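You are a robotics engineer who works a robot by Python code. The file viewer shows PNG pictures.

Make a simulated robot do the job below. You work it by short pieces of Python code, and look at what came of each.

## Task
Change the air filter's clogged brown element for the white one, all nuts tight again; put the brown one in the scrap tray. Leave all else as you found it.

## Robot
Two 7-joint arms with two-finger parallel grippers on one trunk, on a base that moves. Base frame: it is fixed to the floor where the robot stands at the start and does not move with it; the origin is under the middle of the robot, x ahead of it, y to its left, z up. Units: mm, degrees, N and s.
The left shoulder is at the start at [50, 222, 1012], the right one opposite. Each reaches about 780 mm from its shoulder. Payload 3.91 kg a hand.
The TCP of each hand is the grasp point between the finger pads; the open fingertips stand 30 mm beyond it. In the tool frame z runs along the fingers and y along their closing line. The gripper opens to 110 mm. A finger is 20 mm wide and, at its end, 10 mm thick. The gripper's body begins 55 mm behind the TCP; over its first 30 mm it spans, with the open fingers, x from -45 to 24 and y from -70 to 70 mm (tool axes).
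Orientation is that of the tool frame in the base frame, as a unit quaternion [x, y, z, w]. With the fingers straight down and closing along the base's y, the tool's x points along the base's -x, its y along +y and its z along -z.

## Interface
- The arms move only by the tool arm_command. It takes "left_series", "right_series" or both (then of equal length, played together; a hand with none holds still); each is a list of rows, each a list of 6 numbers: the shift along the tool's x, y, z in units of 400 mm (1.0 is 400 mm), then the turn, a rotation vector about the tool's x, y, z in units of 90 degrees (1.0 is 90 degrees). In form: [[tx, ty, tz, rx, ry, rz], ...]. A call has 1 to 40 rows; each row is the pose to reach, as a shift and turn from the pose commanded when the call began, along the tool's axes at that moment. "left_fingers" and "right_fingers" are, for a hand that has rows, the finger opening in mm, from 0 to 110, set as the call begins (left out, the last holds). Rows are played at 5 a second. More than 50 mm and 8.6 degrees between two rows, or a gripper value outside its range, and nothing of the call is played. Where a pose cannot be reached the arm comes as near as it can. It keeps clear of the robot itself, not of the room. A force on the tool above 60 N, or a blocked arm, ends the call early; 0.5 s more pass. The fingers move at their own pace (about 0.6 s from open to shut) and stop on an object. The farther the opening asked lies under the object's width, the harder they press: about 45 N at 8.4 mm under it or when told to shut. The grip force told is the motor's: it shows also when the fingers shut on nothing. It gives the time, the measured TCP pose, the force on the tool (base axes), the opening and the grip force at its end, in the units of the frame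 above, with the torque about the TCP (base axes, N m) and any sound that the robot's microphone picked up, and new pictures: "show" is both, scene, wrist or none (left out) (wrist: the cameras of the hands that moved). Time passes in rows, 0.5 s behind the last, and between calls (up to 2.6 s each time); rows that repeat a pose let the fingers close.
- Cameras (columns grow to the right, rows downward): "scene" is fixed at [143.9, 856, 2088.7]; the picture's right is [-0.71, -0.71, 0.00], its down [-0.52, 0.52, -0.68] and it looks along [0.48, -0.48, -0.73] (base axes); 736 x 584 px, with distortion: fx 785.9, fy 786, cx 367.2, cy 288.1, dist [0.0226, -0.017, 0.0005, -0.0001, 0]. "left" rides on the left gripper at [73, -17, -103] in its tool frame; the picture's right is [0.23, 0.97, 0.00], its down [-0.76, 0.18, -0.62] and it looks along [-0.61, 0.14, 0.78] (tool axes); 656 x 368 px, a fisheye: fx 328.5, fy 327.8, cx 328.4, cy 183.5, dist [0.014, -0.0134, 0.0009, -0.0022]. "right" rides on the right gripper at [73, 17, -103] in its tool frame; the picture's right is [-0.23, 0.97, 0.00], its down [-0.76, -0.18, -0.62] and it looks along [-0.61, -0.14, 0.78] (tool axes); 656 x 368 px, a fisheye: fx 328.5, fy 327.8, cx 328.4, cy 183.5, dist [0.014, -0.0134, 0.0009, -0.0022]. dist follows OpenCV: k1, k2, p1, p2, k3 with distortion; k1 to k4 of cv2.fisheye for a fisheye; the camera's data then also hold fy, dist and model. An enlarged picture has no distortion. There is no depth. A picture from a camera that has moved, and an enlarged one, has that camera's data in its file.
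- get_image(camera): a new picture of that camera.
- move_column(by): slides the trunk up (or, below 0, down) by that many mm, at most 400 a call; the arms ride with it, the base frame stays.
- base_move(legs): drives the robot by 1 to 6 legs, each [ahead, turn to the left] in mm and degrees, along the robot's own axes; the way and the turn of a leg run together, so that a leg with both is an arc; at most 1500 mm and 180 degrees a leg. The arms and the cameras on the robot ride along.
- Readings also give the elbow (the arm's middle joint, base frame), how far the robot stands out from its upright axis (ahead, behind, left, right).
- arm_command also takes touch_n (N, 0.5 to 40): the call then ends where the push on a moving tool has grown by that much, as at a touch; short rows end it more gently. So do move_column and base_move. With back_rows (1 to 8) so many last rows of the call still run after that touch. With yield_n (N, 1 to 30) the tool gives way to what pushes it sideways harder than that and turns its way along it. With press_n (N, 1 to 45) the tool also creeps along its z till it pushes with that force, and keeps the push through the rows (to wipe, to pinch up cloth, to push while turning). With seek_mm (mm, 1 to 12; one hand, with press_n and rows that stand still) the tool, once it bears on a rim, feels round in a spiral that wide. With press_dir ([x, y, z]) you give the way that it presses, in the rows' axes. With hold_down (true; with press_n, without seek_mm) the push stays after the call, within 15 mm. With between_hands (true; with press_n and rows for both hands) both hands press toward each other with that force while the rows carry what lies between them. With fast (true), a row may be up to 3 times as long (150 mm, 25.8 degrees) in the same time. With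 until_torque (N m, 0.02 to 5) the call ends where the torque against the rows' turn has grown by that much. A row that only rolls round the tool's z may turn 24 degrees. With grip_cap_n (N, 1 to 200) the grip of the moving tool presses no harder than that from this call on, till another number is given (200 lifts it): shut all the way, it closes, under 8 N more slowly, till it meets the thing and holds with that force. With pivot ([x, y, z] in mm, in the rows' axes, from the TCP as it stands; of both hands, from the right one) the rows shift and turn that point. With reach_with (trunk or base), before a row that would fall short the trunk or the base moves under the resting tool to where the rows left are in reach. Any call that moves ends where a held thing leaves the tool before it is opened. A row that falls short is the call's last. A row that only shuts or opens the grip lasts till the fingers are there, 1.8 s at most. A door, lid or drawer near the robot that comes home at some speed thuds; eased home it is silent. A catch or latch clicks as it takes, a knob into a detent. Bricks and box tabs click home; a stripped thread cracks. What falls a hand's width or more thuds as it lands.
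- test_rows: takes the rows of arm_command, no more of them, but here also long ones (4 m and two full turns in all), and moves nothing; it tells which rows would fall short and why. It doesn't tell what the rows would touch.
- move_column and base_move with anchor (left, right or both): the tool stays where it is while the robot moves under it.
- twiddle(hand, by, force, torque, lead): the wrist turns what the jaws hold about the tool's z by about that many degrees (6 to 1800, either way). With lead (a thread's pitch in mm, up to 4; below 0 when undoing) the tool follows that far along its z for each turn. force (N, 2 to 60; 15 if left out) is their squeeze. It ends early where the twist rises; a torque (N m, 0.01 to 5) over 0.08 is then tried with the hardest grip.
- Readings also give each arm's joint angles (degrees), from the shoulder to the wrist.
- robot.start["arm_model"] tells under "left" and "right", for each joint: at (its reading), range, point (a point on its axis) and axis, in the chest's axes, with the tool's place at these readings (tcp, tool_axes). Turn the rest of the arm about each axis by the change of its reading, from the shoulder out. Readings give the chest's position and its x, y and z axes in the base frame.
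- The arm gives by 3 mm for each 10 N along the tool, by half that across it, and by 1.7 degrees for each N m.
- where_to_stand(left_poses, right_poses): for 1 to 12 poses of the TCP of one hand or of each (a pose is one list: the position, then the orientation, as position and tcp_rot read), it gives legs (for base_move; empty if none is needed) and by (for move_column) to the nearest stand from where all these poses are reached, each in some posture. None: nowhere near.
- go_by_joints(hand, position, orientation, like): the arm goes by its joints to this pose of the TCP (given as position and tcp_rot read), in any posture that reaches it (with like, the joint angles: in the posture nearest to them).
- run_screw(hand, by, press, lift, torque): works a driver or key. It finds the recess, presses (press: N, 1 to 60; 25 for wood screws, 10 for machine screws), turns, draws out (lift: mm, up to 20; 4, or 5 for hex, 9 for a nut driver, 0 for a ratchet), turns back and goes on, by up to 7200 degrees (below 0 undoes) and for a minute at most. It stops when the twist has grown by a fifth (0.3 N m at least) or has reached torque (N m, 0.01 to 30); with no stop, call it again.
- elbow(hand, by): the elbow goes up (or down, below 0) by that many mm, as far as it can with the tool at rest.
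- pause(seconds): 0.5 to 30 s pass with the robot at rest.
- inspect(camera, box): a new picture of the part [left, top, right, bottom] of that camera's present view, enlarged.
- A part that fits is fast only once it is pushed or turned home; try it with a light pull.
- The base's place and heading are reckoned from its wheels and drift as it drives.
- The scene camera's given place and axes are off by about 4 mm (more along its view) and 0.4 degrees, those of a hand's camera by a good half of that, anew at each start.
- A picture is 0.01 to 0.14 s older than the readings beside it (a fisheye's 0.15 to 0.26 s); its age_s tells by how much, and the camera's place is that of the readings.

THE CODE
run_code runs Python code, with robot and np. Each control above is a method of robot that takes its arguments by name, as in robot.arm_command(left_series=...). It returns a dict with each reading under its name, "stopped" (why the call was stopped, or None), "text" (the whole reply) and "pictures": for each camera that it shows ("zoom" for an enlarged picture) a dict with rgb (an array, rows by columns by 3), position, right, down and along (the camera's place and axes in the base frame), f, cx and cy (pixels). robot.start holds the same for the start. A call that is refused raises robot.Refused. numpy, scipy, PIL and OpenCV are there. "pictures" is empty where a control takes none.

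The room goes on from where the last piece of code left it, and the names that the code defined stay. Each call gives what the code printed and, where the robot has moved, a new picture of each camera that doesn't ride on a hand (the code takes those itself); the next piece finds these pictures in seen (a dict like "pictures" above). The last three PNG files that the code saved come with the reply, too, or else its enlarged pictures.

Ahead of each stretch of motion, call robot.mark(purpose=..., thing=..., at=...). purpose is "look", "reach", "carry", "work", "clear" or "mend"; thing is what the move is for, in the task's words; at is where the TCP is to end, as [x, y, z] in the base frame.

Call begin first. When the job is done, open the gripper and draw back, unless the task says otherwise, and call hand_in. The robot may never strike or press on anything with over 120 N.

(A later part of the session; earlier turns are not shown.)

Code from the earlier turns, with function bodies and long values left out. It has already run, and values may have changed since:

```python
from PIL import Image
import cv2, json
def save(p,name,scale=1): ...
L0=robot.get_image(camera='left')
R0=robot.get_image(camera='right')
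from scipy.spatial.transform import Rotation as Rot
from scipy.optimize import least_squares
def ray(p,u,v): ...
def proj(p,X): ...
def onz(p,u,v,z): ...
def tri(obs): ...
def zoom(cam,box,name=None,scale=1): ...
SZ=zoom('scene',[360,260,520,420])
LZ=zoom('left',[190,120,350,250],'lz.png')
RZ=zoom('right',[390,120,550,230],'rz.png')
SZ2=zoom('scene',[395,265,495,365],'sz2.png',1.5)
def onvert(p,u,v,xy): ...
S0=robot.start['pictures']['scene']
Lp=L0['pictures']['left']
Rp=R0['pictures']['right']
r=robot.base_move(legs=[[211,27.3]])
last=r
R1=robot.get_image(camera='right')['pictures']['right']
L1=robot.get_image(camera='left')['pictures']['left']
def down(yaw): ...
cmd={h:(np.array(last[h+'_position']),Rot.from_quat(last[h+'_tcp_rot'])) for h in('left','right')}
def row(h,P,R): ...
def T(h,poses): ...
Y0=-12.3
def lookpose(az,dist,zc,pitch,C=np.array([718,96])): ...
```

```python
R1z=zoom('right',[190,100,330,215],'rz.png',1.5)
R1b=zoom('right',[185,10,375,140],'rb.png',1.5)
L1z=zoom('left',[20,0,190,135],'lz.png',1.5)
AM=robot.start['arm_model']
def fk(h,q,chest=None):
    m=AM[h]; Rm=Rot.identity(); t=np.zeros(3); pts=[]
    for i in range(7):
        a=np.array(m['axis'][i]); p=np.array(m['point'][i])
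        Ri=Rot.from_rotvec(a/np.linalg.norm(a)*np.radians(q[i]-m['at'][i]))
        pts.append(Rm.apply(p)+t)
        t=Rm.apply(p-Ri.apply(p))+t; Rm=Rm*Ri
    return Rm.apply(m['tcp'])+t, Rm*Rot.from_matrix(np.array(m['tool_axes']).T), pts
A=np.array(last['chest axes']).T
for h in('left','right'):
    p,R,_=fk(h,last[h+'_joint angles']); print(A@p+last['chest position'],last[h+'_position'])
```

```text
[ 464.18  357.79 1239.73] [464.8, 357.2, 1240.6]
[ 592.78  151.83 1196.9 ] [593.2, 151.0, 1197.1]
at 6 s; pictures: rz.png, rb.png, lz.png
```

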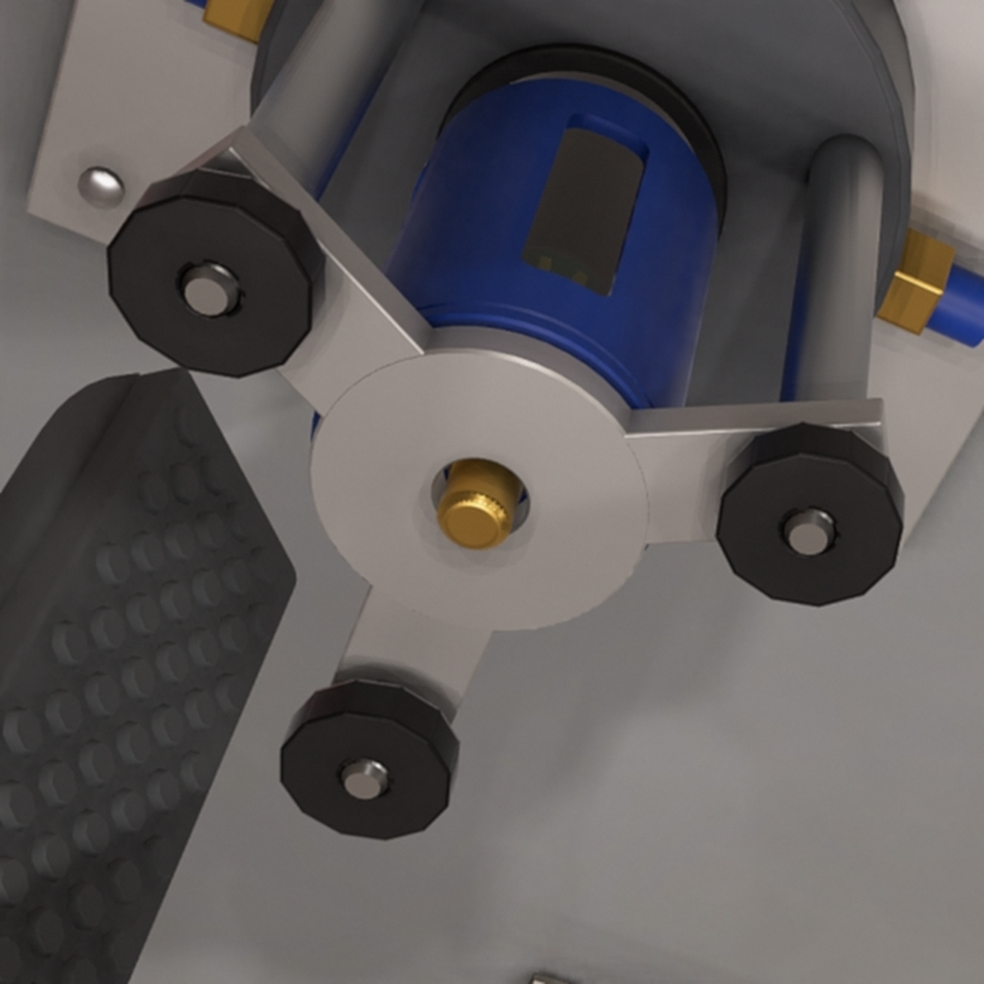

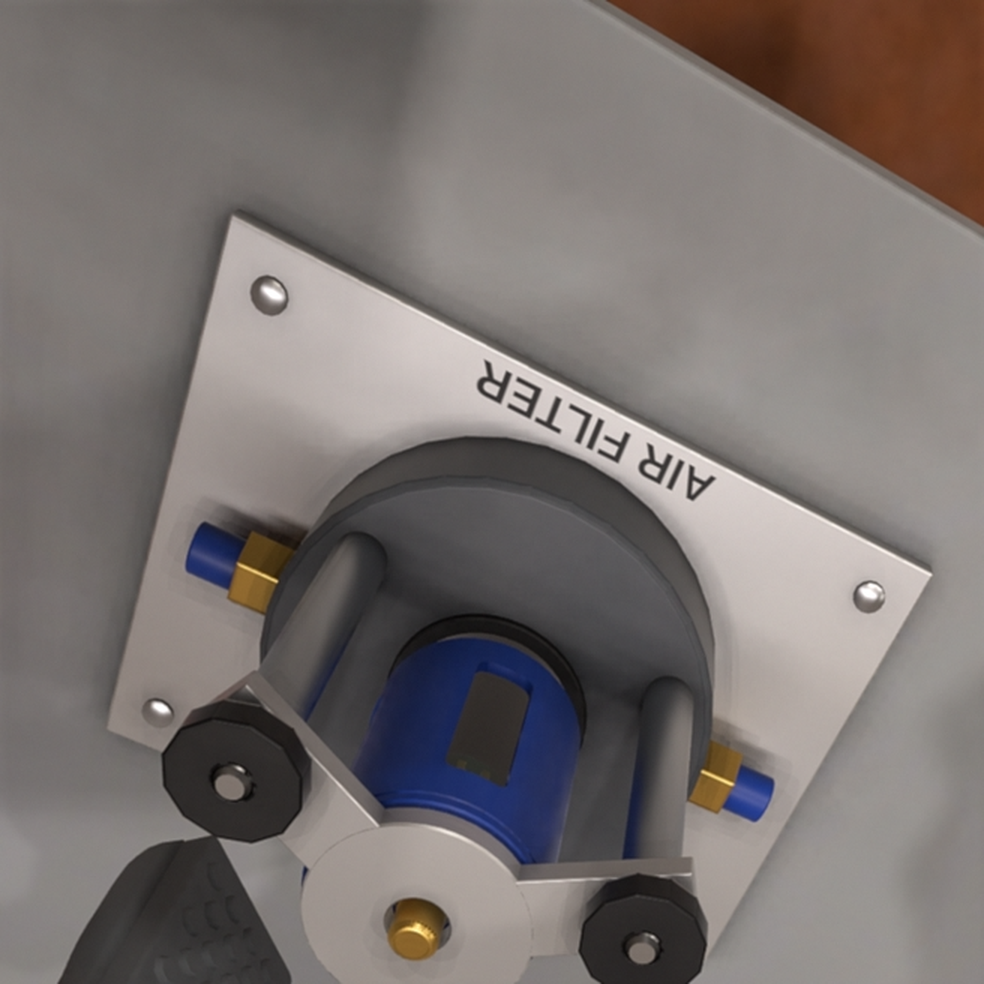

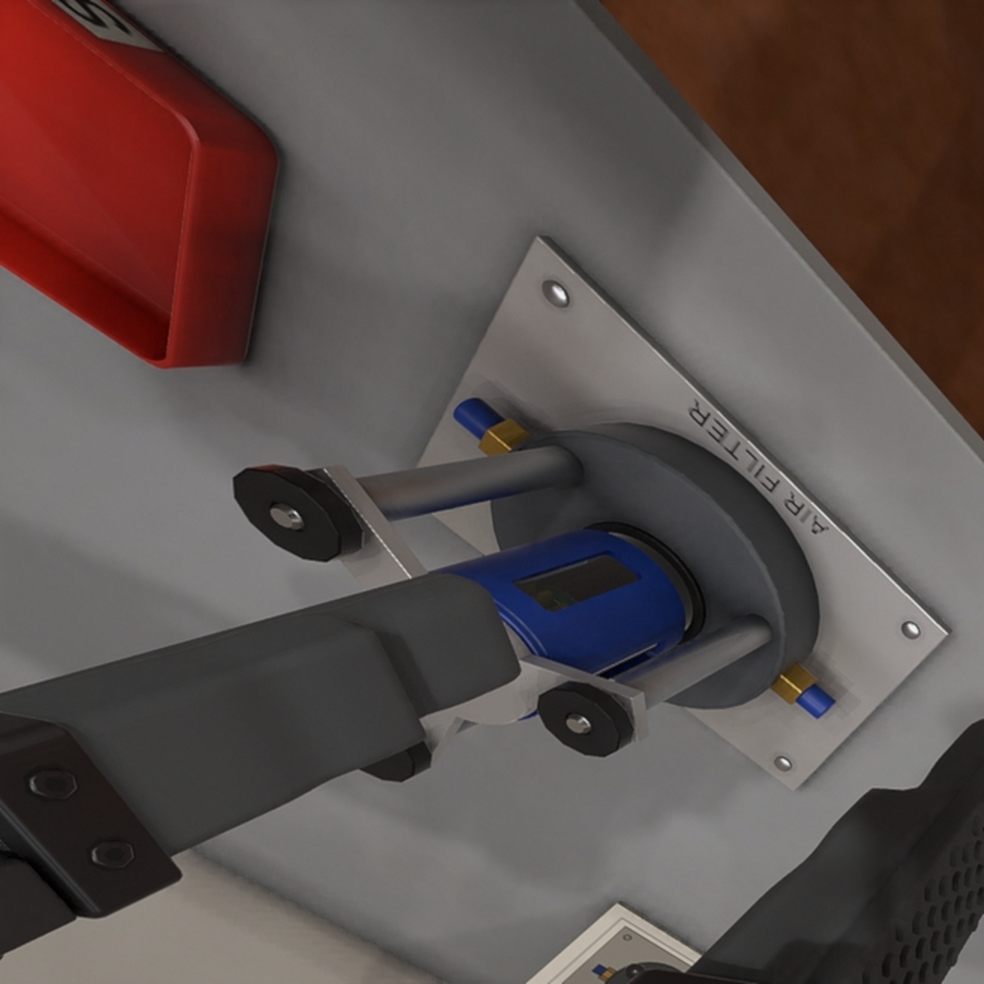

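```python
def px(u,v,s=1.5): return ((u+.5)/s-.5,(v+.5)/s-.5)
OBS=[]  # (cam, viewid, picture, name, u, v)
def add(cam,view,p,d,s=1.5):
    for n,(u,v) in d.items(): OBS.append((cam,view,p,n,*px(u,v,s)))
add('scene','s',SZ,dict(NR=(574,365),NL=(285,523),FL=(137,343)),1)
add('scene','s',SZ2,dict(A=(371,146),B=(789,297),C=(414,487),pin=(521,332)))
add('left','L0',LZ,dict(NR=(167,182),NL=(550,321),FR=(101,391),FL=(445,499)),1)
add('right','R0',RZ,dict(NR=(144,258),FR=(99,460)),1)
add('right','R1',R1z,dict(A=(363,781),B=(208,294),C=(809,537),pin=(474,524)))
add('right','R1',R1b,dict(NR=(269,295),NL=(869,596),FR=(157,712)))
add('left','L1',L1z,dict(NR=(555,293),NL=(910,629),FL=(783,763),B=(283,516),C=(575,724)))
def model(g):
    cx,cy,yaw,rp,zs,zp,a,b,zr=g
    c,s=np.cos(np.radians(yaw)),np.sin(np.radians(yaw))
    f=lambda x,y,z:np.array([cx+c*x-s*y,cy+s*x+c*y,z])
    M=dict(NR=f(-a,-b,zr),NL=f(-a,b,zr),FR=f(a,-b,zr),FL=f(a,b,zr),pin=f(0,0,zp))
    for n,an in(('A',0),('B',240),('C',120)): M[n]=f(rp*np.cos(np.radians(an)),rp*np.sin(np.radians(an)),zs)
    return M
def corr(p,e):
    # e: shift (3, camera axes, mm), turn (3, camera axes, deg)
    q=dict(p); Rm=np.array([p['right'],p['down'],p['along']]).T
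    q['position']=np.array(p['position'])+Rm@e[:3]
    Rn=Rm@Rot.from_rotvec(e[3:],degrees=True).as_matrix()
    q['right'],q['down'],q['along']=Rn.T
    return q
G=np.array([718,96,-12.3,58,1040,1040,68,93,866.]); E={c:np.zeros(6) for c in('scene','left','right')}
FREE={}
def ba(verbose=True):
    global G,E,FREE,VE
    views=sorted({o[1] for o in OBS if o[0]!='scene'})
    free=sorted({o[3] for o in OBS}-set(model(G)))
    for n in free:
        if n not in FREE: FREE[n]=tri([(corr(o[2],E[o[0]]),o[4],o[5]) for o in OBS if o[3]==n])[0]
    def unpack(x):
        g=x[:9]; e=dict(scene=x[9:15],left=x[15:21],right=x[21:27]); od=x[27:30]
        ve={v:x[30+6*i:36+6*i] for i,v in enumerate(views)}; k=30+6*len(views)
        fr={n:x[k+3*i:k+3*i+3] for i,n in enumerate(free)}
        return g,e,od,ve,fr
    def res(x):
        g,e,od,ve,fr=unpack(x); M=model(g); M.update(fr); out=[]
        for cam,view,p,n,u,v in OBS:
            X=M[n]; ee=e[cam]+(ve[view] if cam!='scene' else 0)
            if view in('L0','R0'): X=Rot.from_euler('z',od[2],degrees=True).apply(X-[200,50,0])+[200+od[0],50+od[1],0]
            out+=list((proj(corr(p,ee),X)[0]-[u,v])/0.8)
        out+=list(e['scene']/[8,8,8,.5,.5,.5])+list(e['left']/[2,2,2.5,.25,.25,.25])+list(e['right']/[2,2,2.5,.25,.25,.25])+list(od/[4,4,.5])
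        for v in views: out+=list(ve[v]/[.3,.3,.3,.05,.05,.05])
        return np.array(out)
    x0=np.r_[G,E['scene'],E['left'],E['right'],np.zeros(3+6*len(views)),np.ravel([FREE[n] for n in free])]
    s=least_squares(res,x0)
    G,E,od,VE,fr=unpack(s.x); FREE.update(fr)
    sd=np.sqrt(np.diag(np.linalg.inv(s.jac.T@s.jac)))
    if verbose:
        print('G',G,'\nsd',sd[:9]); print(E,od); print('sd right',sd[21:27]); print(model(G)); print(fr)
        rr=s.fun[:2*len(OBS)].reshape(-1,2)*.8
        print('rms',rr.std(),[(o[1],o[3],r_.round(1)) for o,r_ in zip(OBS,rr) if np.abs(r_).max()>1.3])
        print({v:VE[v] for v in views})
ba()
```

```text
G [ 732.3   106.55  -11.62   54.78 1027.52 1019.77   69.8    94.72  859.78] 
sd [2.62 1.9  0.18 0.38 2.77 2.83 0.48 0.64 3.75]
{'scene': array([-1.2 ,  5.3 , -2.01, -0.3 , -0.81, -0.4 ]), 'left': array([ 0.47, -0.82,  0.38, -0.19, -0.04,  0.23]), 'right': array([-0.42,  0.78, -0.71, -0.51, -0.05, -0.02])} [-0.77 -3.49 -0.49]
sd right [1.69 1.53 1.86 0.11 0.13 0.14]
{'NR': array([644.85,  27.83, 859.78]), 'NL': array([683.01, 213.38, 859.78]), 'FR': array([781.59,  -0.29, 859.78]), 'FL': array([819.75, 185.26, 859.78]), 'pin': array([ 732.3 ,  106.55, 1019.77]), 'A': array([ 785.95,   95.51, 1027.52]), 'B': array([ 695.92,   65.6 , 1027.52]), 'C': array([ 715.03,  158.53, 1027.52])}
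{}
rms 0.35728569396555004 []
{'L0': array([ 0.02, -0.05,  0.01,  0.01,  0.01,  0.01]), 'L1': array([-0.01,  0.03, -0.  , -0.02, -0.01, -0.  ]), 'R0': array([ 0.01,  0.03,  0.02, -0.  ,  0.  , -0.  ]), 'R1': array([-0.02, -0.02, -0.03, -0.02, -0.01, -0.  ])}
at 6 s; pictures: none, as the robot has not moved
```

```python
from scipy.spatial.transform import Slerp
def meas(h='right'): return np.array(last[h+'_position'],float),Rot.from_quat(last[h+'_tcp_rot'])
def path(p0,R0_,wps,R1_=None,step=40,astep=7.5,rad=40,rot_span=(0,1),nmin=2):
    pts=[np.array(p0,float)]+[np.array(w,float) for w in wps]
    dense=[pts[0]]
    for i in range(1,len(pts)-1):
        a,b,c=pts[i-1],pts[i],pts[i+1]
        la,lc=np.linalg.norm(b-a),np.linalg.norm(c-b)
        if la<1e-6 or lc<1e-6: continue
        rr=rad[i-1] if hasattr(rad,'__len__') else rad
        d1=min(rr,la*(0.5 if i>1 else 1)); d2=min(rr,lc*(0.5 if i<len(pts)-2 else 1))
        s=b+(a-b)/la*d1; e=b+(c-b)/lc*d2
        for t in np.linspace(0,1,12): dense.append((1-t)**2*s+2*t*(1-t)*b+t*t*e)
    dense.append(pts[-1]); dense=np.array(dense)
    L=np.r_[0,np.cumsum(np.linalg.norm(np.diff(dense,axis=0),axis=1))]
    if R1_ is None: R1_=R0_
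    rv=(R0_.inv()*R1_).as_rotvec(degrees=True)
    n=nmin
    while True:
        w=np.ones(n)
        if n>=4: w[0]=.5; w[-1]=.35; w[-2]=.75
        s=np.cumsum(w)/w.sum()
        fr=np.clip((s-rot_span[0])/(rot_span[1]-rot_span[0]),0,1)
        if np.diff(np.r_[0,s]).max()*L[-1]<=step and np.diff(np.r_[0,fr]).max()*np.linalg.norm(rv)<=astep: break
        n+=1
    P=np.c_[[np.interp(s*L[-1],L,dense[:,k]) for k in range(3)]].T
    return [(P[i],R0_*Rot.from_rotvec(rv*fr[i],degrees=True)) for i in range(n)]
def rows_of(p0,R0_,poses):
    return [[float(x) for x in list(R0_.inv().apply(P-p0)/400)+list((R0_.inv()*R).as_rotvec(degrees=True)/90)] for P,R in poses]
def yawof(R):
    x=R.apply([-1,0,0]); return np.degrees(np.arctan2(x[1],x[0]))
def rep(r,h='right'):
    R=Rot.from_quat(r[h+'_tcp_rot']); z=R.apply([0,0,1])
    print('t',r['time'],h,r[h+'_position'],'yaw %.1f'%yawof(R),'lean',np.degrees(z[:2]),'F',r[h+'_wrist_force'],'T',r[h+'_torque'],'w',r[h+'_grip_width'],'g',r[h+'_grasp_force'],'stopped:',r['stopped'])
    print('   q',r[h+'_joint angles'],'elbow',r[h+'_elbow'])
    known=('time','left_','right_','trunk','robot x','stands','chest')
    for l in r['text'].split('\n'):
        if not l.startswith(known): print('   >>',l)
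M=model(G); Y0=G[2]
PL,RL=lookpose(142,400,1040,56,G[:2])
pl=path(*meas('left'),[PL],RL)
hov=np.r_[M['B'][:2],1027.5+30+35]
pr=path(*meas('right'),[hov],down(Y0),nmin=len(pl)); print(len(pl),len(pr),PL)
print(robot.test_rows(left_series=rows_of(*meas('left'),pl),right_series=rows_of(*meas('right'),pr))['text'])
c1=corr(R1z,E['right'])
for u,v in[(108,248),(188,195),(245,205),(293,243),(313,291),(286,365),(237,377),(181,365),(134,330)]:
    X=onz(c1,*px(u,v),1024); d=X-M['B']; print(np.hypot(*d[:2]).round(1),np.degrees(np.arctan2(d[1],d[0])).round(0))
```

```text
13 13 [ 527.02  288.5  1042.92]
every row is in reach
15.2 -96.0
13.8 -162.0
14.2 165.0
14.2 132.0
14.1 99.0
15.8 44.0
16.0 14.0
16.1 -15.0
15.9 -45.0
at 6 s; pictures: scene
```

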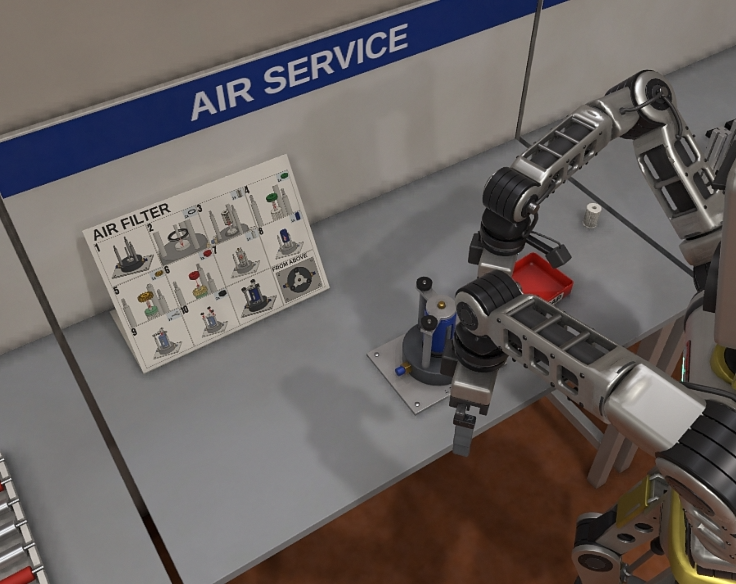

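```python
pr=path(*meas('right'),[hov],down(-1),nmin=len(pl))
robot.mark(purpose='reach',thing='first nut of the air filter',at=list(hov))
last=robot.arm_command(left_series=rows_of(*meas('left'),pl),right_series=rows_of(*meas('right'),pr),right_fingers=44)
rep(last); rep(last,'left'); print(hov)
def zat(cam,X,half,name=None,scale=1.5):
    p=robot.get_image(camera=cam)['pictures'][cam]
    u,v=proj(corr(p,E[cam]),X)[0]; H,W=p['rgb'].shape[:2]
    b=[max(0,u-half),max(0,v-half),min(W,u+half),min(H,v+half)]
    return zoom(cam,b,name,scale)
R2=zat('right',[725,100,1020],85,'rz.png')
L2=zat('left',[732,106,1010],55,'lz.png')
save(robot.get_image(camera='left')['pictures']['left'],'l.png',1.5)
```

```text
t 8.5 right [697.0, 65.8, 1094.9] yaw -0.8 lean [0. 0.] F [1.1, -0.3, -0.3] T [0.04, 0.0, -0.01] w 44.1 g 0.0 stopped: None
   q [127.4, 43.9, -126.1, 102.3, -65.7, 77.4, -103.6] elbow [608.8, -203.0, 1336.2]
   >> left joints allow a turn about the tool's z of: [70.0, -350.0]
   >> right joints allow a turn about the tool's z of: [280.0, -70.0]
t 8.5 left [527.0, 287.8, 1042.8] yaw -38.4 lean [ 37.49 -29.26] F [0.9, 0.0, 0.3] T [0.03, 0.01, 0.01] w 110.1 g 0.0 stopped: None
   q [109.2, 51.9, -125.9, 128.1, -121.4, 12.2, -148.8] elbow [200.3, 558.9, 1264.7]
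   >> left joints allow a turn about the tool's z of: [70.0, -350.0]
   >> right joints allow a turn about the tool's z of: [280.0, -70.0]
[ 695.92   65.6  1092.5 ]
at 9 s; pictures: scene, rz.png, lz.png, l.png
```

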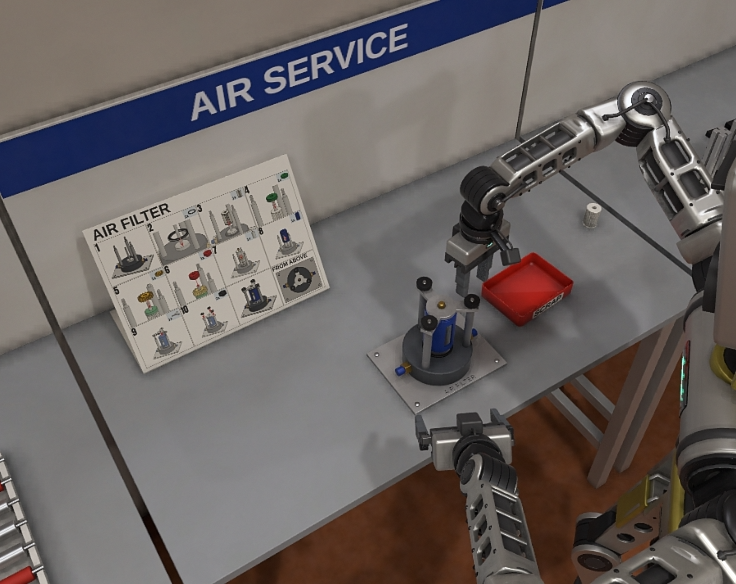

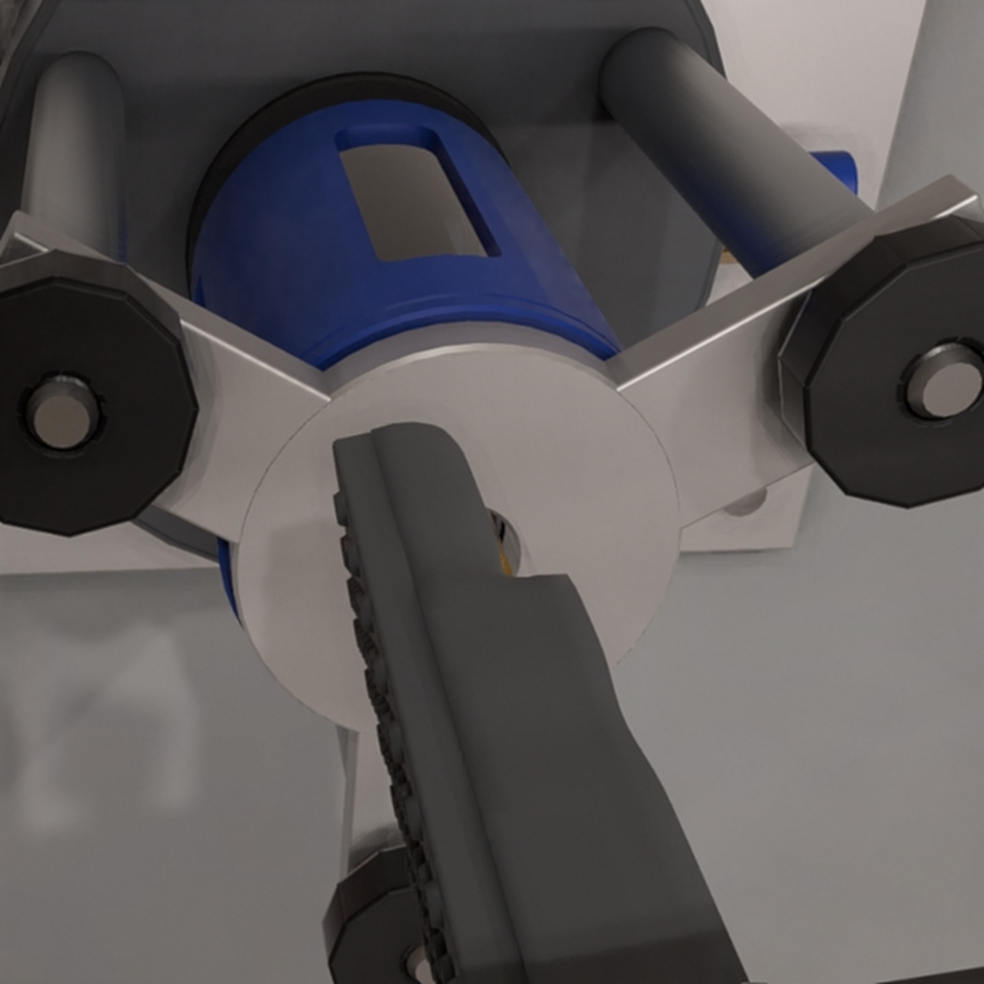

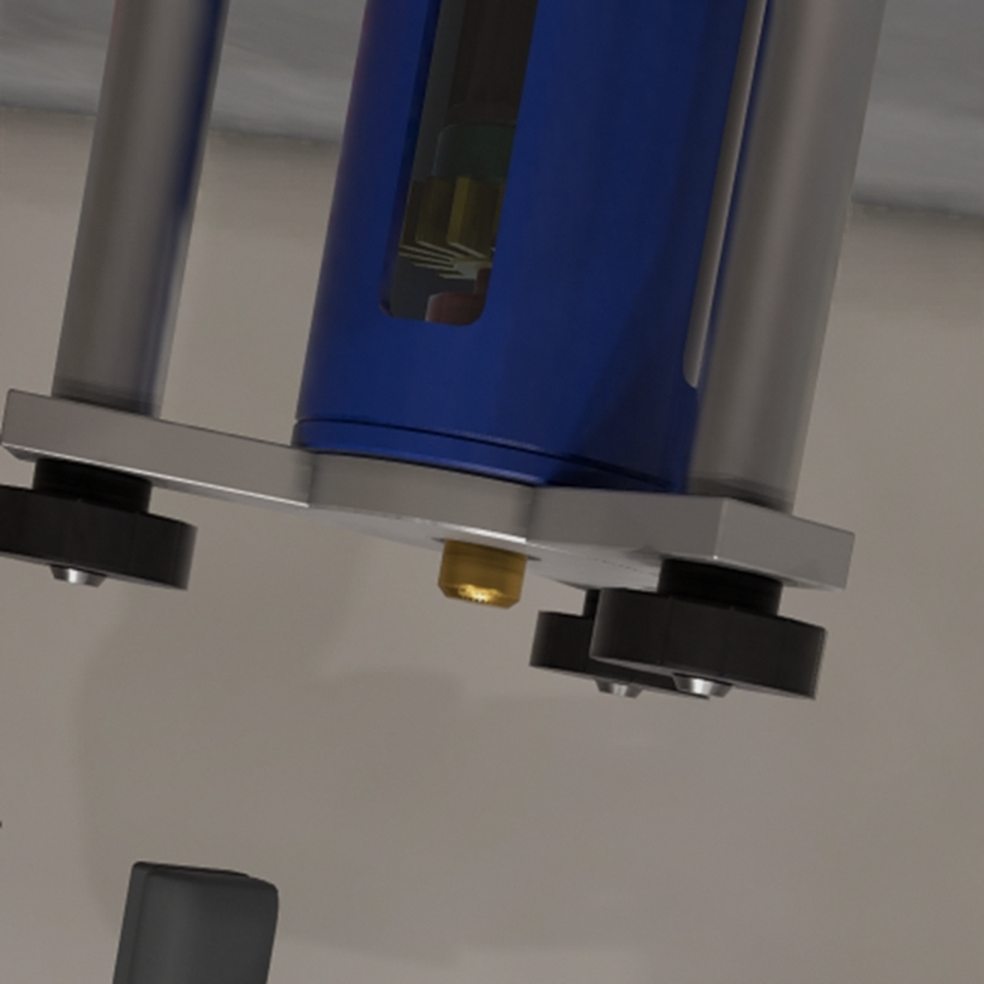

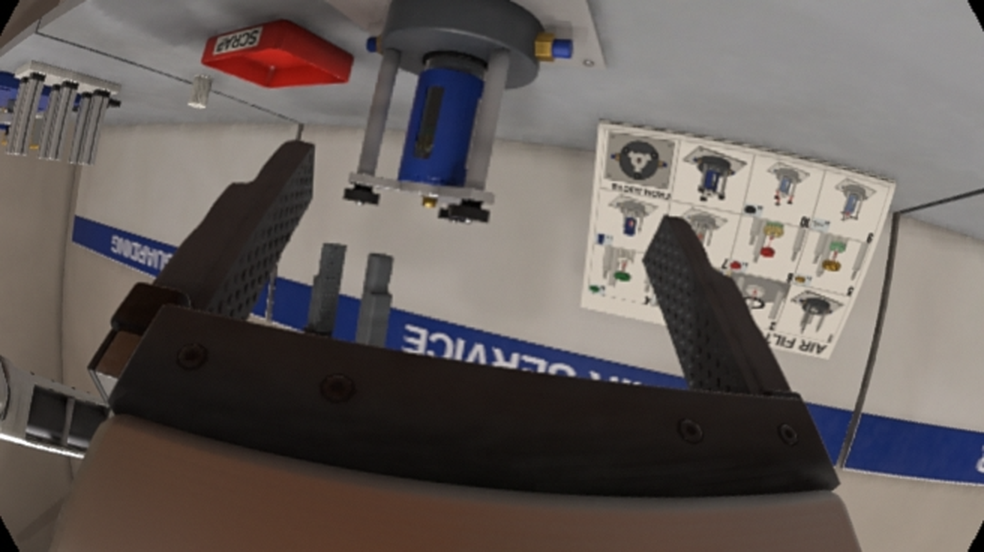

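```python
def corr(p,e):
    q=dict(p); Rm=np.array([p['right'],p['down'],p['along']]).T
    R0_=p.get('R0',Rm)
    q['position']=np.array(p['position'])+R0_@e[:3]
    Rn=Rot.from_rotvec(R0_@e[3:],degrees=True).as_matrix()@Rm
    q['right'],q['down'],q['along']=Rn.T
    return q
def view(cam,X,half,name=None,N=900,up=(0,0,1)):
    """upright virtual pinhole view centred on X, half-width in mm"""
    p=robot.get_image(camera=cam)['pictures'][cam]; H,W=p['rgb'].shape[:2]
    pc=corr(p,E[cam]); X=np.array(X,float)
    Rm=np.array([p['right'],p['down'],p['along']]).T; Rc=np.array([pc['right'],pc['down'],pc['along']]).T
    d=X-pc['position']; D=np.linalg.norm(d); d/=D
    rt=np.cross(d,up); rt/=np.linalg.norm(rt); dn=np.cross(d,rt)
    cs=proj(pc,[X+half*(a*rt+b*dn) for a in(-1,1) for b in(-1,1)])
    b=[max(0,cs[:,0].min()),max(0,cs[:,1].min()),min(W,cs[:,0].max()),min(H,cs[:,1].max())]
    z=zoom(cam,b)
    V=Rm@np.linalg.inv(Rc)@np.array([rt,dn,d]).T
    f=N/2*D/half; Kv=np.array([[f,0,(N-1)/2],[0,f,(N-1)/2],[0,0,1]])
    Kz=np.array([[z['f'],0,z['cx']],[0,z['f'],z['cy']],[0,0,1]])
    Rz=np.array([z['right'],z['down'],z['along']]).T
    Hm=Kz@np.linalg.inv(Rz)@V@np.linalg.inv(Kv)
    im=cv2.warpPerspective(z['rgb'],Hm,(N,N),flags=cv2.INTER_CUBIC|cv2.WARP_INVERSE_MAP)
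    out=dict(rgb=im,position=np.array(z['position']),right=V[:,0],down=V[:,1],along=V[:,2],f=f,cx=(N-1)/2,cy=(N-1)/2,R0=Rz,cam=cam,tcp=meas())
    if name: show(out,name)
    return out
def show(p,name,marks=None,circles=None,gamma=0.75):
    im=(255*(p['rgb']/255.)**gamma).astype(np.uint8).copy()
    pc=corr(p,E[p['cam']])
    if marks is not None:
        for u,v in proj(pc,marks): cv2.drawMarker(im,(int(round(u)),int(round(v))),(0,255,0),cv2.MARKER_CROSS,9,1)
    for c,r_ in (circles or []):
        a=np.linspace(0,2*np.pi,48,endpoint=False)
        for u,v in proj(pc,np.array(c)+np.c_[r_*np.cos(a),r_*np.sin(a),0*a]): cv2.circle(im,(int(round(u)),int(round(v))),1,(0,255,255),-1)
    Image.fromarray(im).save(name)
def tips():
    P,R=meas(); w=last['right_grip_width']/2
    return np.array([P+R.apply([x,y,30]) for x in(-10,10) for y in(-w,w)])
L2v=view('left',[705,75,1045],45); show(L2v,'lv.png',np.r_[tips(),[M['B'],M['pin']]])
R2v=view('right',[697,66,1045],35); show(R2v,'rv.png',np.r_[tips(),[M['B']]])
S2v=view('scene',[697,66,1055],55); show(S2v,'sv.png',np.r_[tips(),[M['B'],M['pin']]])
```

```text
at 9 s; pictures: lv.png, rv.png, sv.png
```

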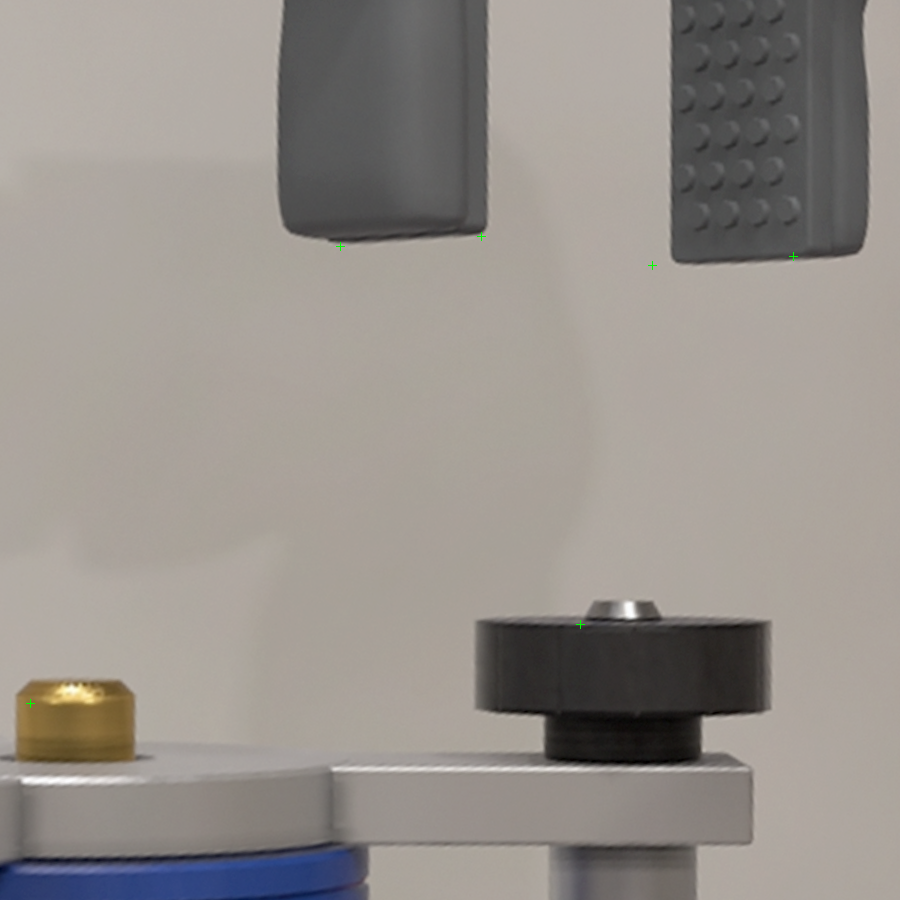

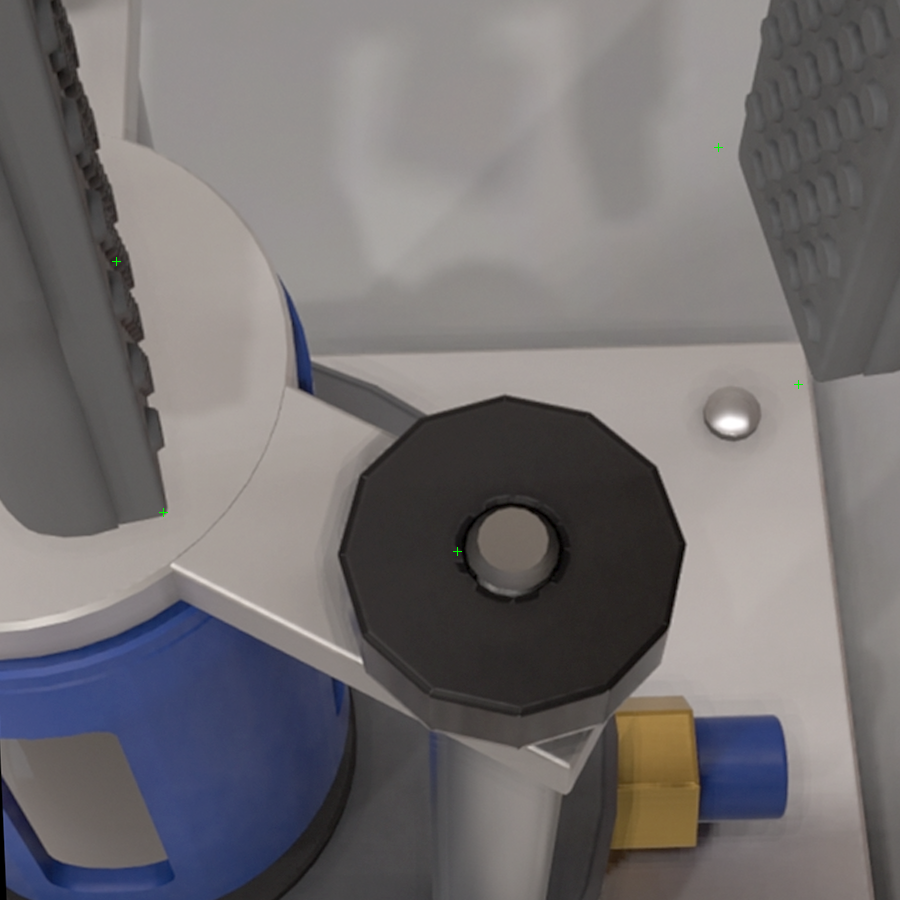

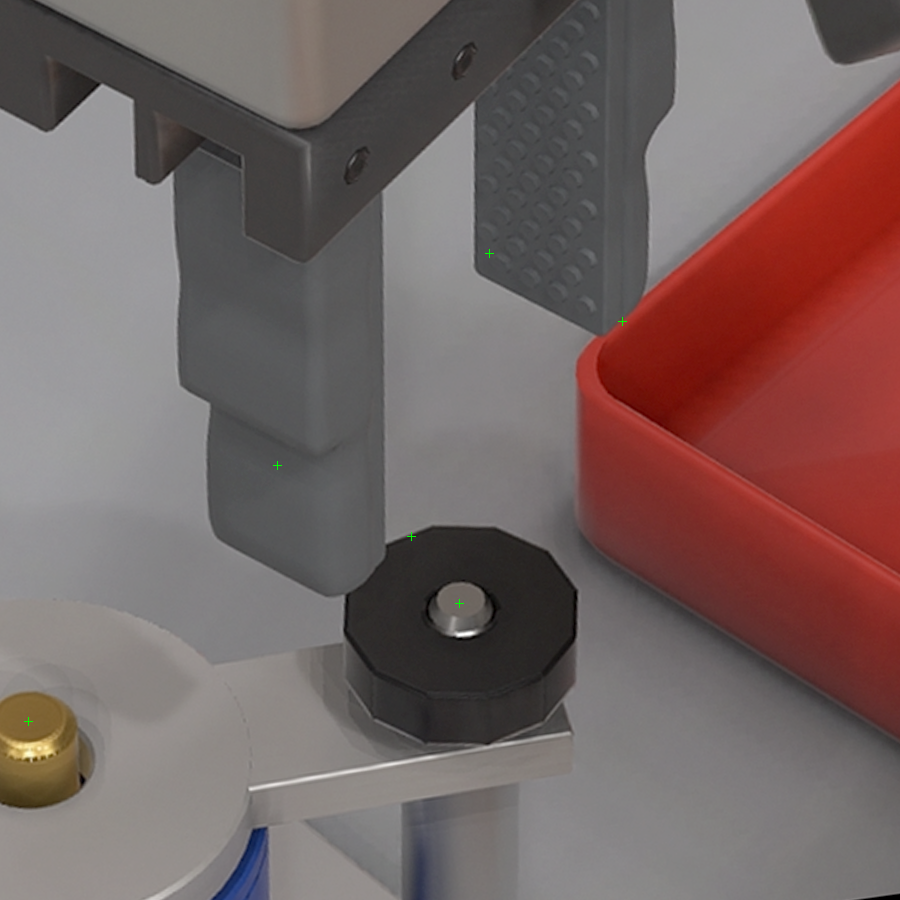

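```python
TOBS=[]
def addtip(cam,vw,p,d):
    for (sx,sy),(u,v) in d.items(): TOBS.append((cam,vw,p,meas(),last['right_grip_width'],sx,sy,u,v))
addtip('left','L2',L2v,{(1,1):(487,232),(-1,-1):(672,262),(1,-1):(808,255)})
addtip('right','R2',R2v,{(1,1):(167,516),(-1,-1):(738,155),(1,-1):(815,381)})
addtip('scene','s',S2v,{(-1,-1):(475,271),(1,-1):(603,337),(1,1):(385,553)})
add('left','L2',L2v,dict(B=(623,601),pin=(76,681)),1)
add('right','R2',R2v,dict(B=(513,539),FR=(732,413)),1)
add('right','R2',R2,dict(C=(950,385)))
add('left','L2',L2,dict(C=(701,694),A=(619,695)))
TG=np.array([9.7,0.5,30.])
def ba(verbose=True):
    global G,E,FREE,VE,TG
    views=sorted({o[1] for o in OBS+TOBS if o[0]!='scene'})
    free=sorted({o[3] for o in OBS}-set(model(G)))
    for n in free:
        if n not in FREE: FREE[n]=tri([(corr(o[2],E[o[0]]),o[4],o[5]) for o in OBS if o[3]==n])[0]
    def unpack(x):
        g=x[:9]; e=dict(scene=x[9:15],left=x[15:21],right=x[21:27]); od=x[27:30]; tg=x[30:33]
        ve={v:x[33+6*i:39+6*i] for i,v in enumerate(views)}; k=33+6*len(views)
        fr={n:x[k+3*i:k+3*i+3] for i,n in enumerate(free)}
        return g,e,od,tg,ve,fr
    def sig(p): return 0.8 if 'R0' not in p else 2.0
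    def res(x):
        g,e,od,tg,ve,fr=unpack(x); M=model(g); M.update(fr); out=[]
        for cam,vw,p,n,u,v in OBS:
            X=M[n]; ee=e[cam]+(ve[vw] if cam!='scene' else 0)
            if vw in('L0','R0'): X=Rot.from_euler('z',od[2],degrees=True).apply(X-[200,50,0])+[200+od[0],50+od[1],0]
            out+=list((proj(corr(p,ee),X)[0]-[u,v])/sig(p))
        for cam,vw,p,(P,R),w,sx,sy,u,v in TOBS:
            X=P+R.apply([sx*tg[0],sy*(w/2+tg[1]),tg[2]])
            ee=e[cam]+(ve[vw] if cam=='left' else 0)
            out+=list((proj(corr(p,ee),X)[0]-[u,v])/3.)
        out+=list(e['scene']/[8,8,8,.5,.5,.5])+list(e['left']/[2,2,2.5,.25,.25,.25])+list(e['right']/[2,2,2.5,.25,.25,.25])+list(od/[4,4,.5])
        out+=list((tg-[9.7,.5,30])/[.5,.7,.3])+[(g[3]-55)/.3,(g[6]-70)/.3,(g[7]-95)/.3]
        for v in views: out+=list(ve[v]/[.4,.4,.4,.1,.1,.1])
        return np.array(out)
    x0=np.r_[G,E['scene'],E['left'],E['right'],np.zeros(3),TG,np.zeros(6*len(views)),np.ravel([FREE[n] for n in free])]
    s=least_squares(res,x0)
    G,E,od,TG,VE,fr=unpack(s.x); FREE.update(fr)
    sd=np.sqrt(np.diag(np.linalg.inv(s.jac.T@s.jac)))
    if verbose:
        print('G',G,'\nsd',sd[:9]); print(E,od,TG); print('sd right',sd[21:27]); print(model(G)); print(fr)
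        rr=s.fun[:2*len(OBS)].reshape(-1,2)
        print('rms',rr.std(),[(o[1],o[3],r_.round(1)) for o,r_ in zip(OBS,rr) if np.abs(r_).max()>1.5])
        print(s.fun[2*len(OBS):2*len(OBS)+2*len(TOBS)])
        print({v:VE[v] for v in views})
ba(); M=model(G)
cl=corr(L2v,E['left']+VE['L2'])
for n,(u,v) in dict(studtop=(623,601),nuttop=(478,621),nutbot=(478,709),collarbot=(547,757)).items():
    print(n,onvert(cl,u,v,M['B'][:2]))
```

```text
G [ 731.3   104.2   -11.81   55.11 1029.35 1021.31   70.07   95.12  861.04] 
sd [0.29 0.27 0.11 0.12 0.36 0.39 0.16 0.19 0.69]
{'scene': array([-2.41,  5.81, -9.13, -0.19, -0.68, -0.29]), 'left': array([ 2.88, -0.51, -2.37, -0.18, -0.17,  0.23]), 'right': array([ 0.77,  1.55, -3.78, -0.5 , -0.21,  0.17])} [ 0.42 -1.51 -0.4 ] [ 9.73  0.92 30.13]
sd right [0.29 0.34 0.6  0.1  0.1  0.1 ]
{'NR': array([643.25,  25.43, 861.04]), 'NL': array([682.17, 211.65, 861.04]), 'FR': array([780.42,  -3.24, 861.04]), 'FL': array([819.34, 182.97, 861.04]), 'pin': array([ 731.3 ,  104.2 , 1021.31]), 'A': array([ 785.24,   92.93, 1029.35]), 'B': array([ 694.56,   63.12, 1029.35]), 'C': array([ 714.09,  156.55, 1029.35])}
{}
rms 0.6394509899475741 [('R1', 'A', array([0.4, 1.6]))]
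[ 0.27  0.3   0.13  0.16  0.41 -0.3   0.48 -0.85 -0.58 -0.18 -0.25 -0.34
 -0.08 -0.72  0.16 -0.73 -0.05  1.53]
{'L0': array([ 0.01,  0.03, -0.03, -0.04,  0.01,  0.04]), 'L1': array([-0.13, -0.04, -0.19, -0.03, -0.13,  0.04]), 'L2': array([ 0.24, -0.02,  0.16,  0.05,  0.09, -0.03]), 'R0': array([-0.  , -0.04,  0.03,  0.03,  0.01, -0.03]), 'R1': array([-0.91, -0.44, -0.34, -0.01, -0.17, -0.01]), 'R2': array([ 0.72, -0.46, -0.14,  0.07,  0.08,  0.07])}
studtop [ 694.42   63.   1029.17]
nuttop [ 704.68   73.44 1027.14]
nutbot [ 704.67   73.43 1018.27]
collarbot [ 699.89   68.37 1013.43]
at 9 s; pictures: none, as the robot has not moved
```

```python
def go(wps,yaw=None,fingers=None,step=40,rad=40,rot_span=(0,1),nmin=2,hold=0,R1_=None,quiet=False,test=False,**kw):
    global last
    p0,R0_=meas()
    if R1_ is None: R1_=down(yawof(R0_) if yaw is None else yaw)
    ps=path(p0,R0_,wps,R1_,step=step,rad=rad,rot_span=rot_span,nmin=nmin)
    ps+= [ps[-1]]*hold
    rows=rows_of(p0,R0_,ps)
    if test: print(len(rows),robot.test_rows(right_series=rows)['text']); return
    if fingers is not None: kw['right_fingers']=fingers
    last=robot.arm_command(right_series=rows,**kw)
    if not quiet: rep(last); print('   err',meas()[0]-np.array(wps[-1]),'rows',len(rows))
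    return last
def rep(r,h='right'):
    R=Rot.from_quat(r[h+'_tcp_rot']); z=R.apply([0,0,1])
    print('t',r['time'],h,r[h+'_position'],'yaw %.1f'%yawof(R),'lean',np.degrees(z[:2]),'F',r[h+'_wrist_force'],'T',r[h+'_torque'],'w',r[h+'_grip_width'],'g',r[h+'_grasp_force'],'stopped:',r['stopped'])
    print('   q',r[h+'_joint angles'],'elbow',r[h+'_elbow'])
    known=('time','left_','right_','trunk','robot x','stands','chest','left joints','right joints')
    for l in r['text'].split('\n'):
        if not l.startswith(known): print('   >>',l)
ZN=1046.5
tgt=np.r_[M['B'][:2],ZN]
robot.mark(purpose='reach',thing='first nut of the air filter',at=list(tgt))
go([tgt],yaw=-1,step=18)
L3v=view('left',[695,63,1025],35); show(L3v,'lv.png',np.r_[tips(),[M['B']]])
R3v=view('right',[695,63,1022],32); show(R3v,'rv.png',np.r_[tips(),[M['B']]])
```

```text
t 9.7 right [694.6, 64.1, 1043.6] yaw -1.3 lean [-0.12 -0.11] F [0.2, 0.2, -0.2] T [-0.04, -0.04, -0.02] w 44.1 g 0.0 stopped: None
   q [119.8, 45.4, -124.7, 104.5, -72.5, 73.6, -100.2] elbow [619.7, -204.5, 1308.5]
   err [ 0.04  0.98 -2.9 ] rows 3
at 10 s; pictures: scene, lv.png, rv.png
```

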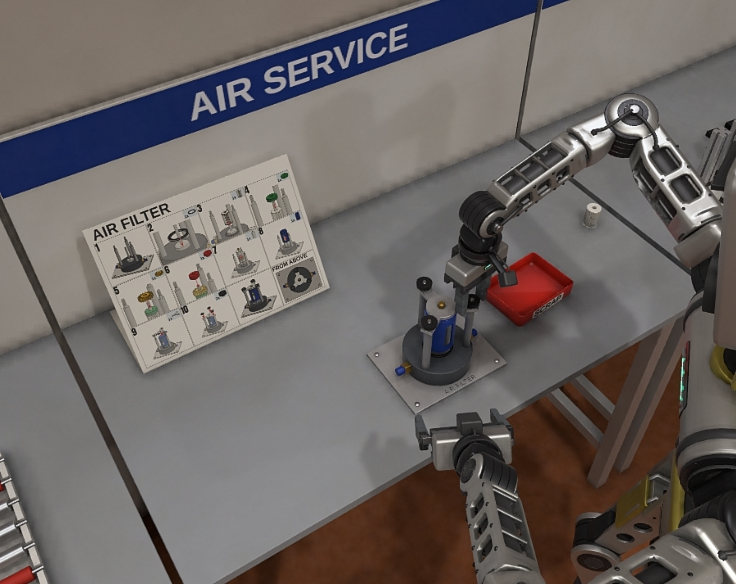

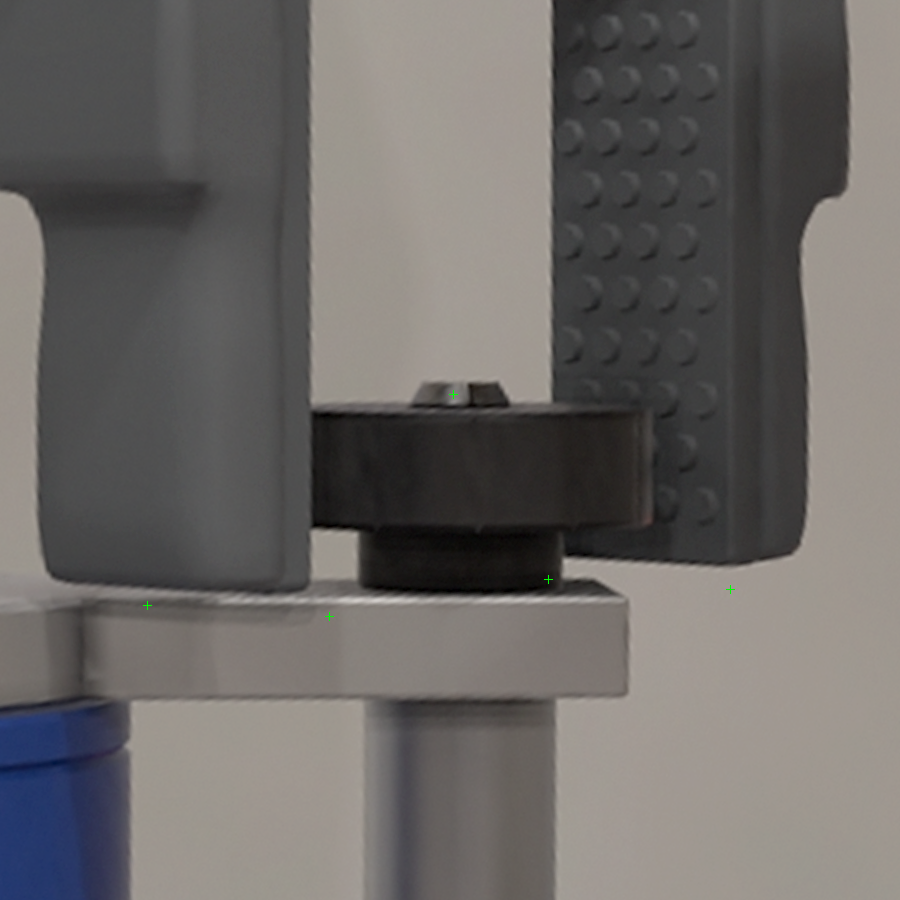

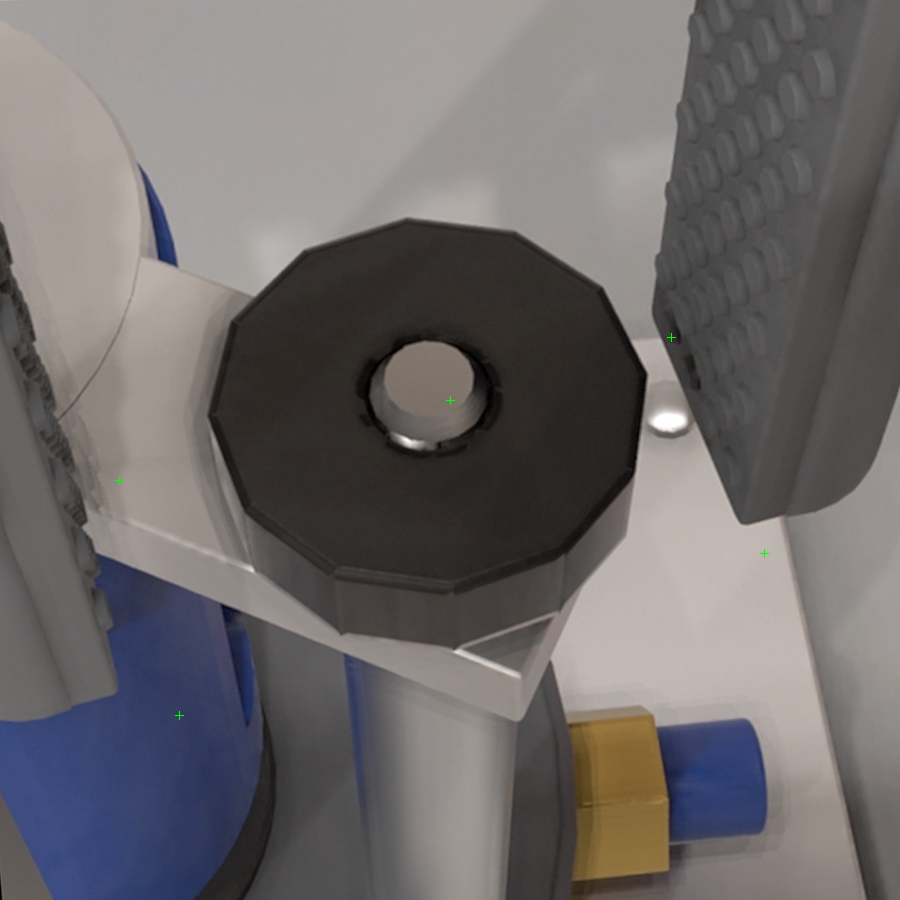

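```python
r=robot.get_image(camera='right'); print(r.keys()); print(r['text'])
def campose(h):
    p=robot.get_image(camera=h)['pictures'][h]
    s=1 if h=='left' else -1
    Cm=np.array([p['right'],p['down'],p['along']]).T
    return p,Cm
p,Cm=campose('right')
P0=np.array(robot.start['right_position']);Rs=Rot.from_quat(robot.start['right_tcp_rot'])
print(Rs.inv().apply(Rp['position']-P0), Rs.inv().as_matrix()@np.array([Rp['right'],Rp['down'],Rp['along']]).T)
P0,Rs=meas(); print(Rs.inv().apply(p['position']-P0), p['position'],R3v['position'])
print(L3v['position'],L2v['position'],last['left_position'],last['chest position'])
```

```text
dict_keys(['stopped', 'text', 'taken', 'pictures'])
taken
[  72.83   17.65 -103.95] [[-0.23 -0.76 -0.61]
 [ 0.97 -0.18 -0.14]
 [-0.   -0.62  0.78]]
[  72.47   20.01 -103.7 ] [ 622.8   85.9 1147.4] [ 622.8   85.9 1147.4]
[ 417.7  351.7 1040.1] [ 417.7  351.7 1039.8] [527.2, 287.9, 1042.9] [203.4, 51.3, 1209.6]
at 10 s; pictures: none, as the robot has not moved
```

```python
az,tl=np.radians(13.12),np.radians(38.56)
def mount(h):
    s=1 if h=='right' else -1
    al=np.array([-np.sin(tl)*np.cos(az),-s*np.sin(tl)*np.sin(az),np.cos(tl)]); rt=np.array([-s*np.sin(az),np.cos(az),0]); dn=np.cross(al,rt)
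    return np.array([73,17*s,-103.]),np.array([rt,dn,al]).T
def toolfromcam(p,h):
    t,Rm=mount(h); R0_=p.get('R0',np.array([p['right'],p['down'],p['along']]).T)
    R=Rot.from_matrix(R0_@Rm.T); return np.array(p['position'])-R.apply(t),R
def sp(P,R): return '%s yaw %.2f lean %s'%(P,yawof(R),np.degrees(R.apply([0,0,1])[:2]))
for p in (Rp,R1,R2v,R3v): print(sp(*toolfromcam(p,'right')))
print('end of move',sp(*meas()))
r=robot.pause(seconds=0.5); rep(r); rep(r,'left')
def fkr(r,h='right'):
    A=np.array(r['chest axes']).T; p,R,_=fk(h,r[h+'_joint angles']); return A@p+r['chest position'],Rot.from_matrix(A)*R
print(sp(*fkr(last)),sp(*fkr(r)))
print(sp(*toolfromcam(robot.get_image(camera='right')['pictures']['right'],'right')))
print(sp(*toolfromcam(L2v,'left')),sp(*toolfromcam(L3v,'left')))
```

```text
[ 391.55  -96.6  1198.34] yaw -0.10 lean [0.04 0.07]
[ 593.6   153.03 1197.12] yaw 28.33 lean [-0.07  0.03]
[ 696.23   66.18 1092.7 ] yaw -0.76 lean [-0.08  0.02]
[ 695.19   67.06 1044.29] yaw -1.34 lean [-0.11 -0.08]
end of move [ 694.6   64.1 1043.6] yaw -1.26 lean [-0.12 -0.11]
t 10.2 right [694.6, 64.1, 1043.8] yaw -1.3 lean [-0.12 -0.11] F [0.5, 0.2, 0.8] T [0.0, 0.02, -0.02] w 44.1 g 0.2 stopped: None
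   q [119.9, 45.4, -124.7, 104.5, -72.4, 73.6, -100.2] elbow [619.7, -204.5, 1308.5]
t 10.2 left [527.2, 287.8, 1042.8] yaw -38.3 lean [ 37.53 -29.22] F [0.0, 0.2, -0.3] T [-0.04, 0.01, -0.01] w 110.1 g 0.1 stopped: None
   q [110.7, 51.3, -127.3, 128.1, -122.7, 11.5, -146.6] elbow [203.3, 557.2, 1268.5]
[ 694.84   65.51 1043.38] yaw -1.18 lean [-0.09 -0.09] [ 694.97   65.71 1043.99] yaw -1.21 lean [-0.1  -0.02]
[ 695.21   66.99 1044.5 ] yaw -1.31 lean [-0.1  -0.08]
[ 527.59  287.34 1042.91] yaw -38.31 lean [ 37.51 -29.2 ] [ 527.68  287.49 1043.02] yaw -38.19 lean [ 37.5  -29.13]
at 10 s; pictures: scene
```

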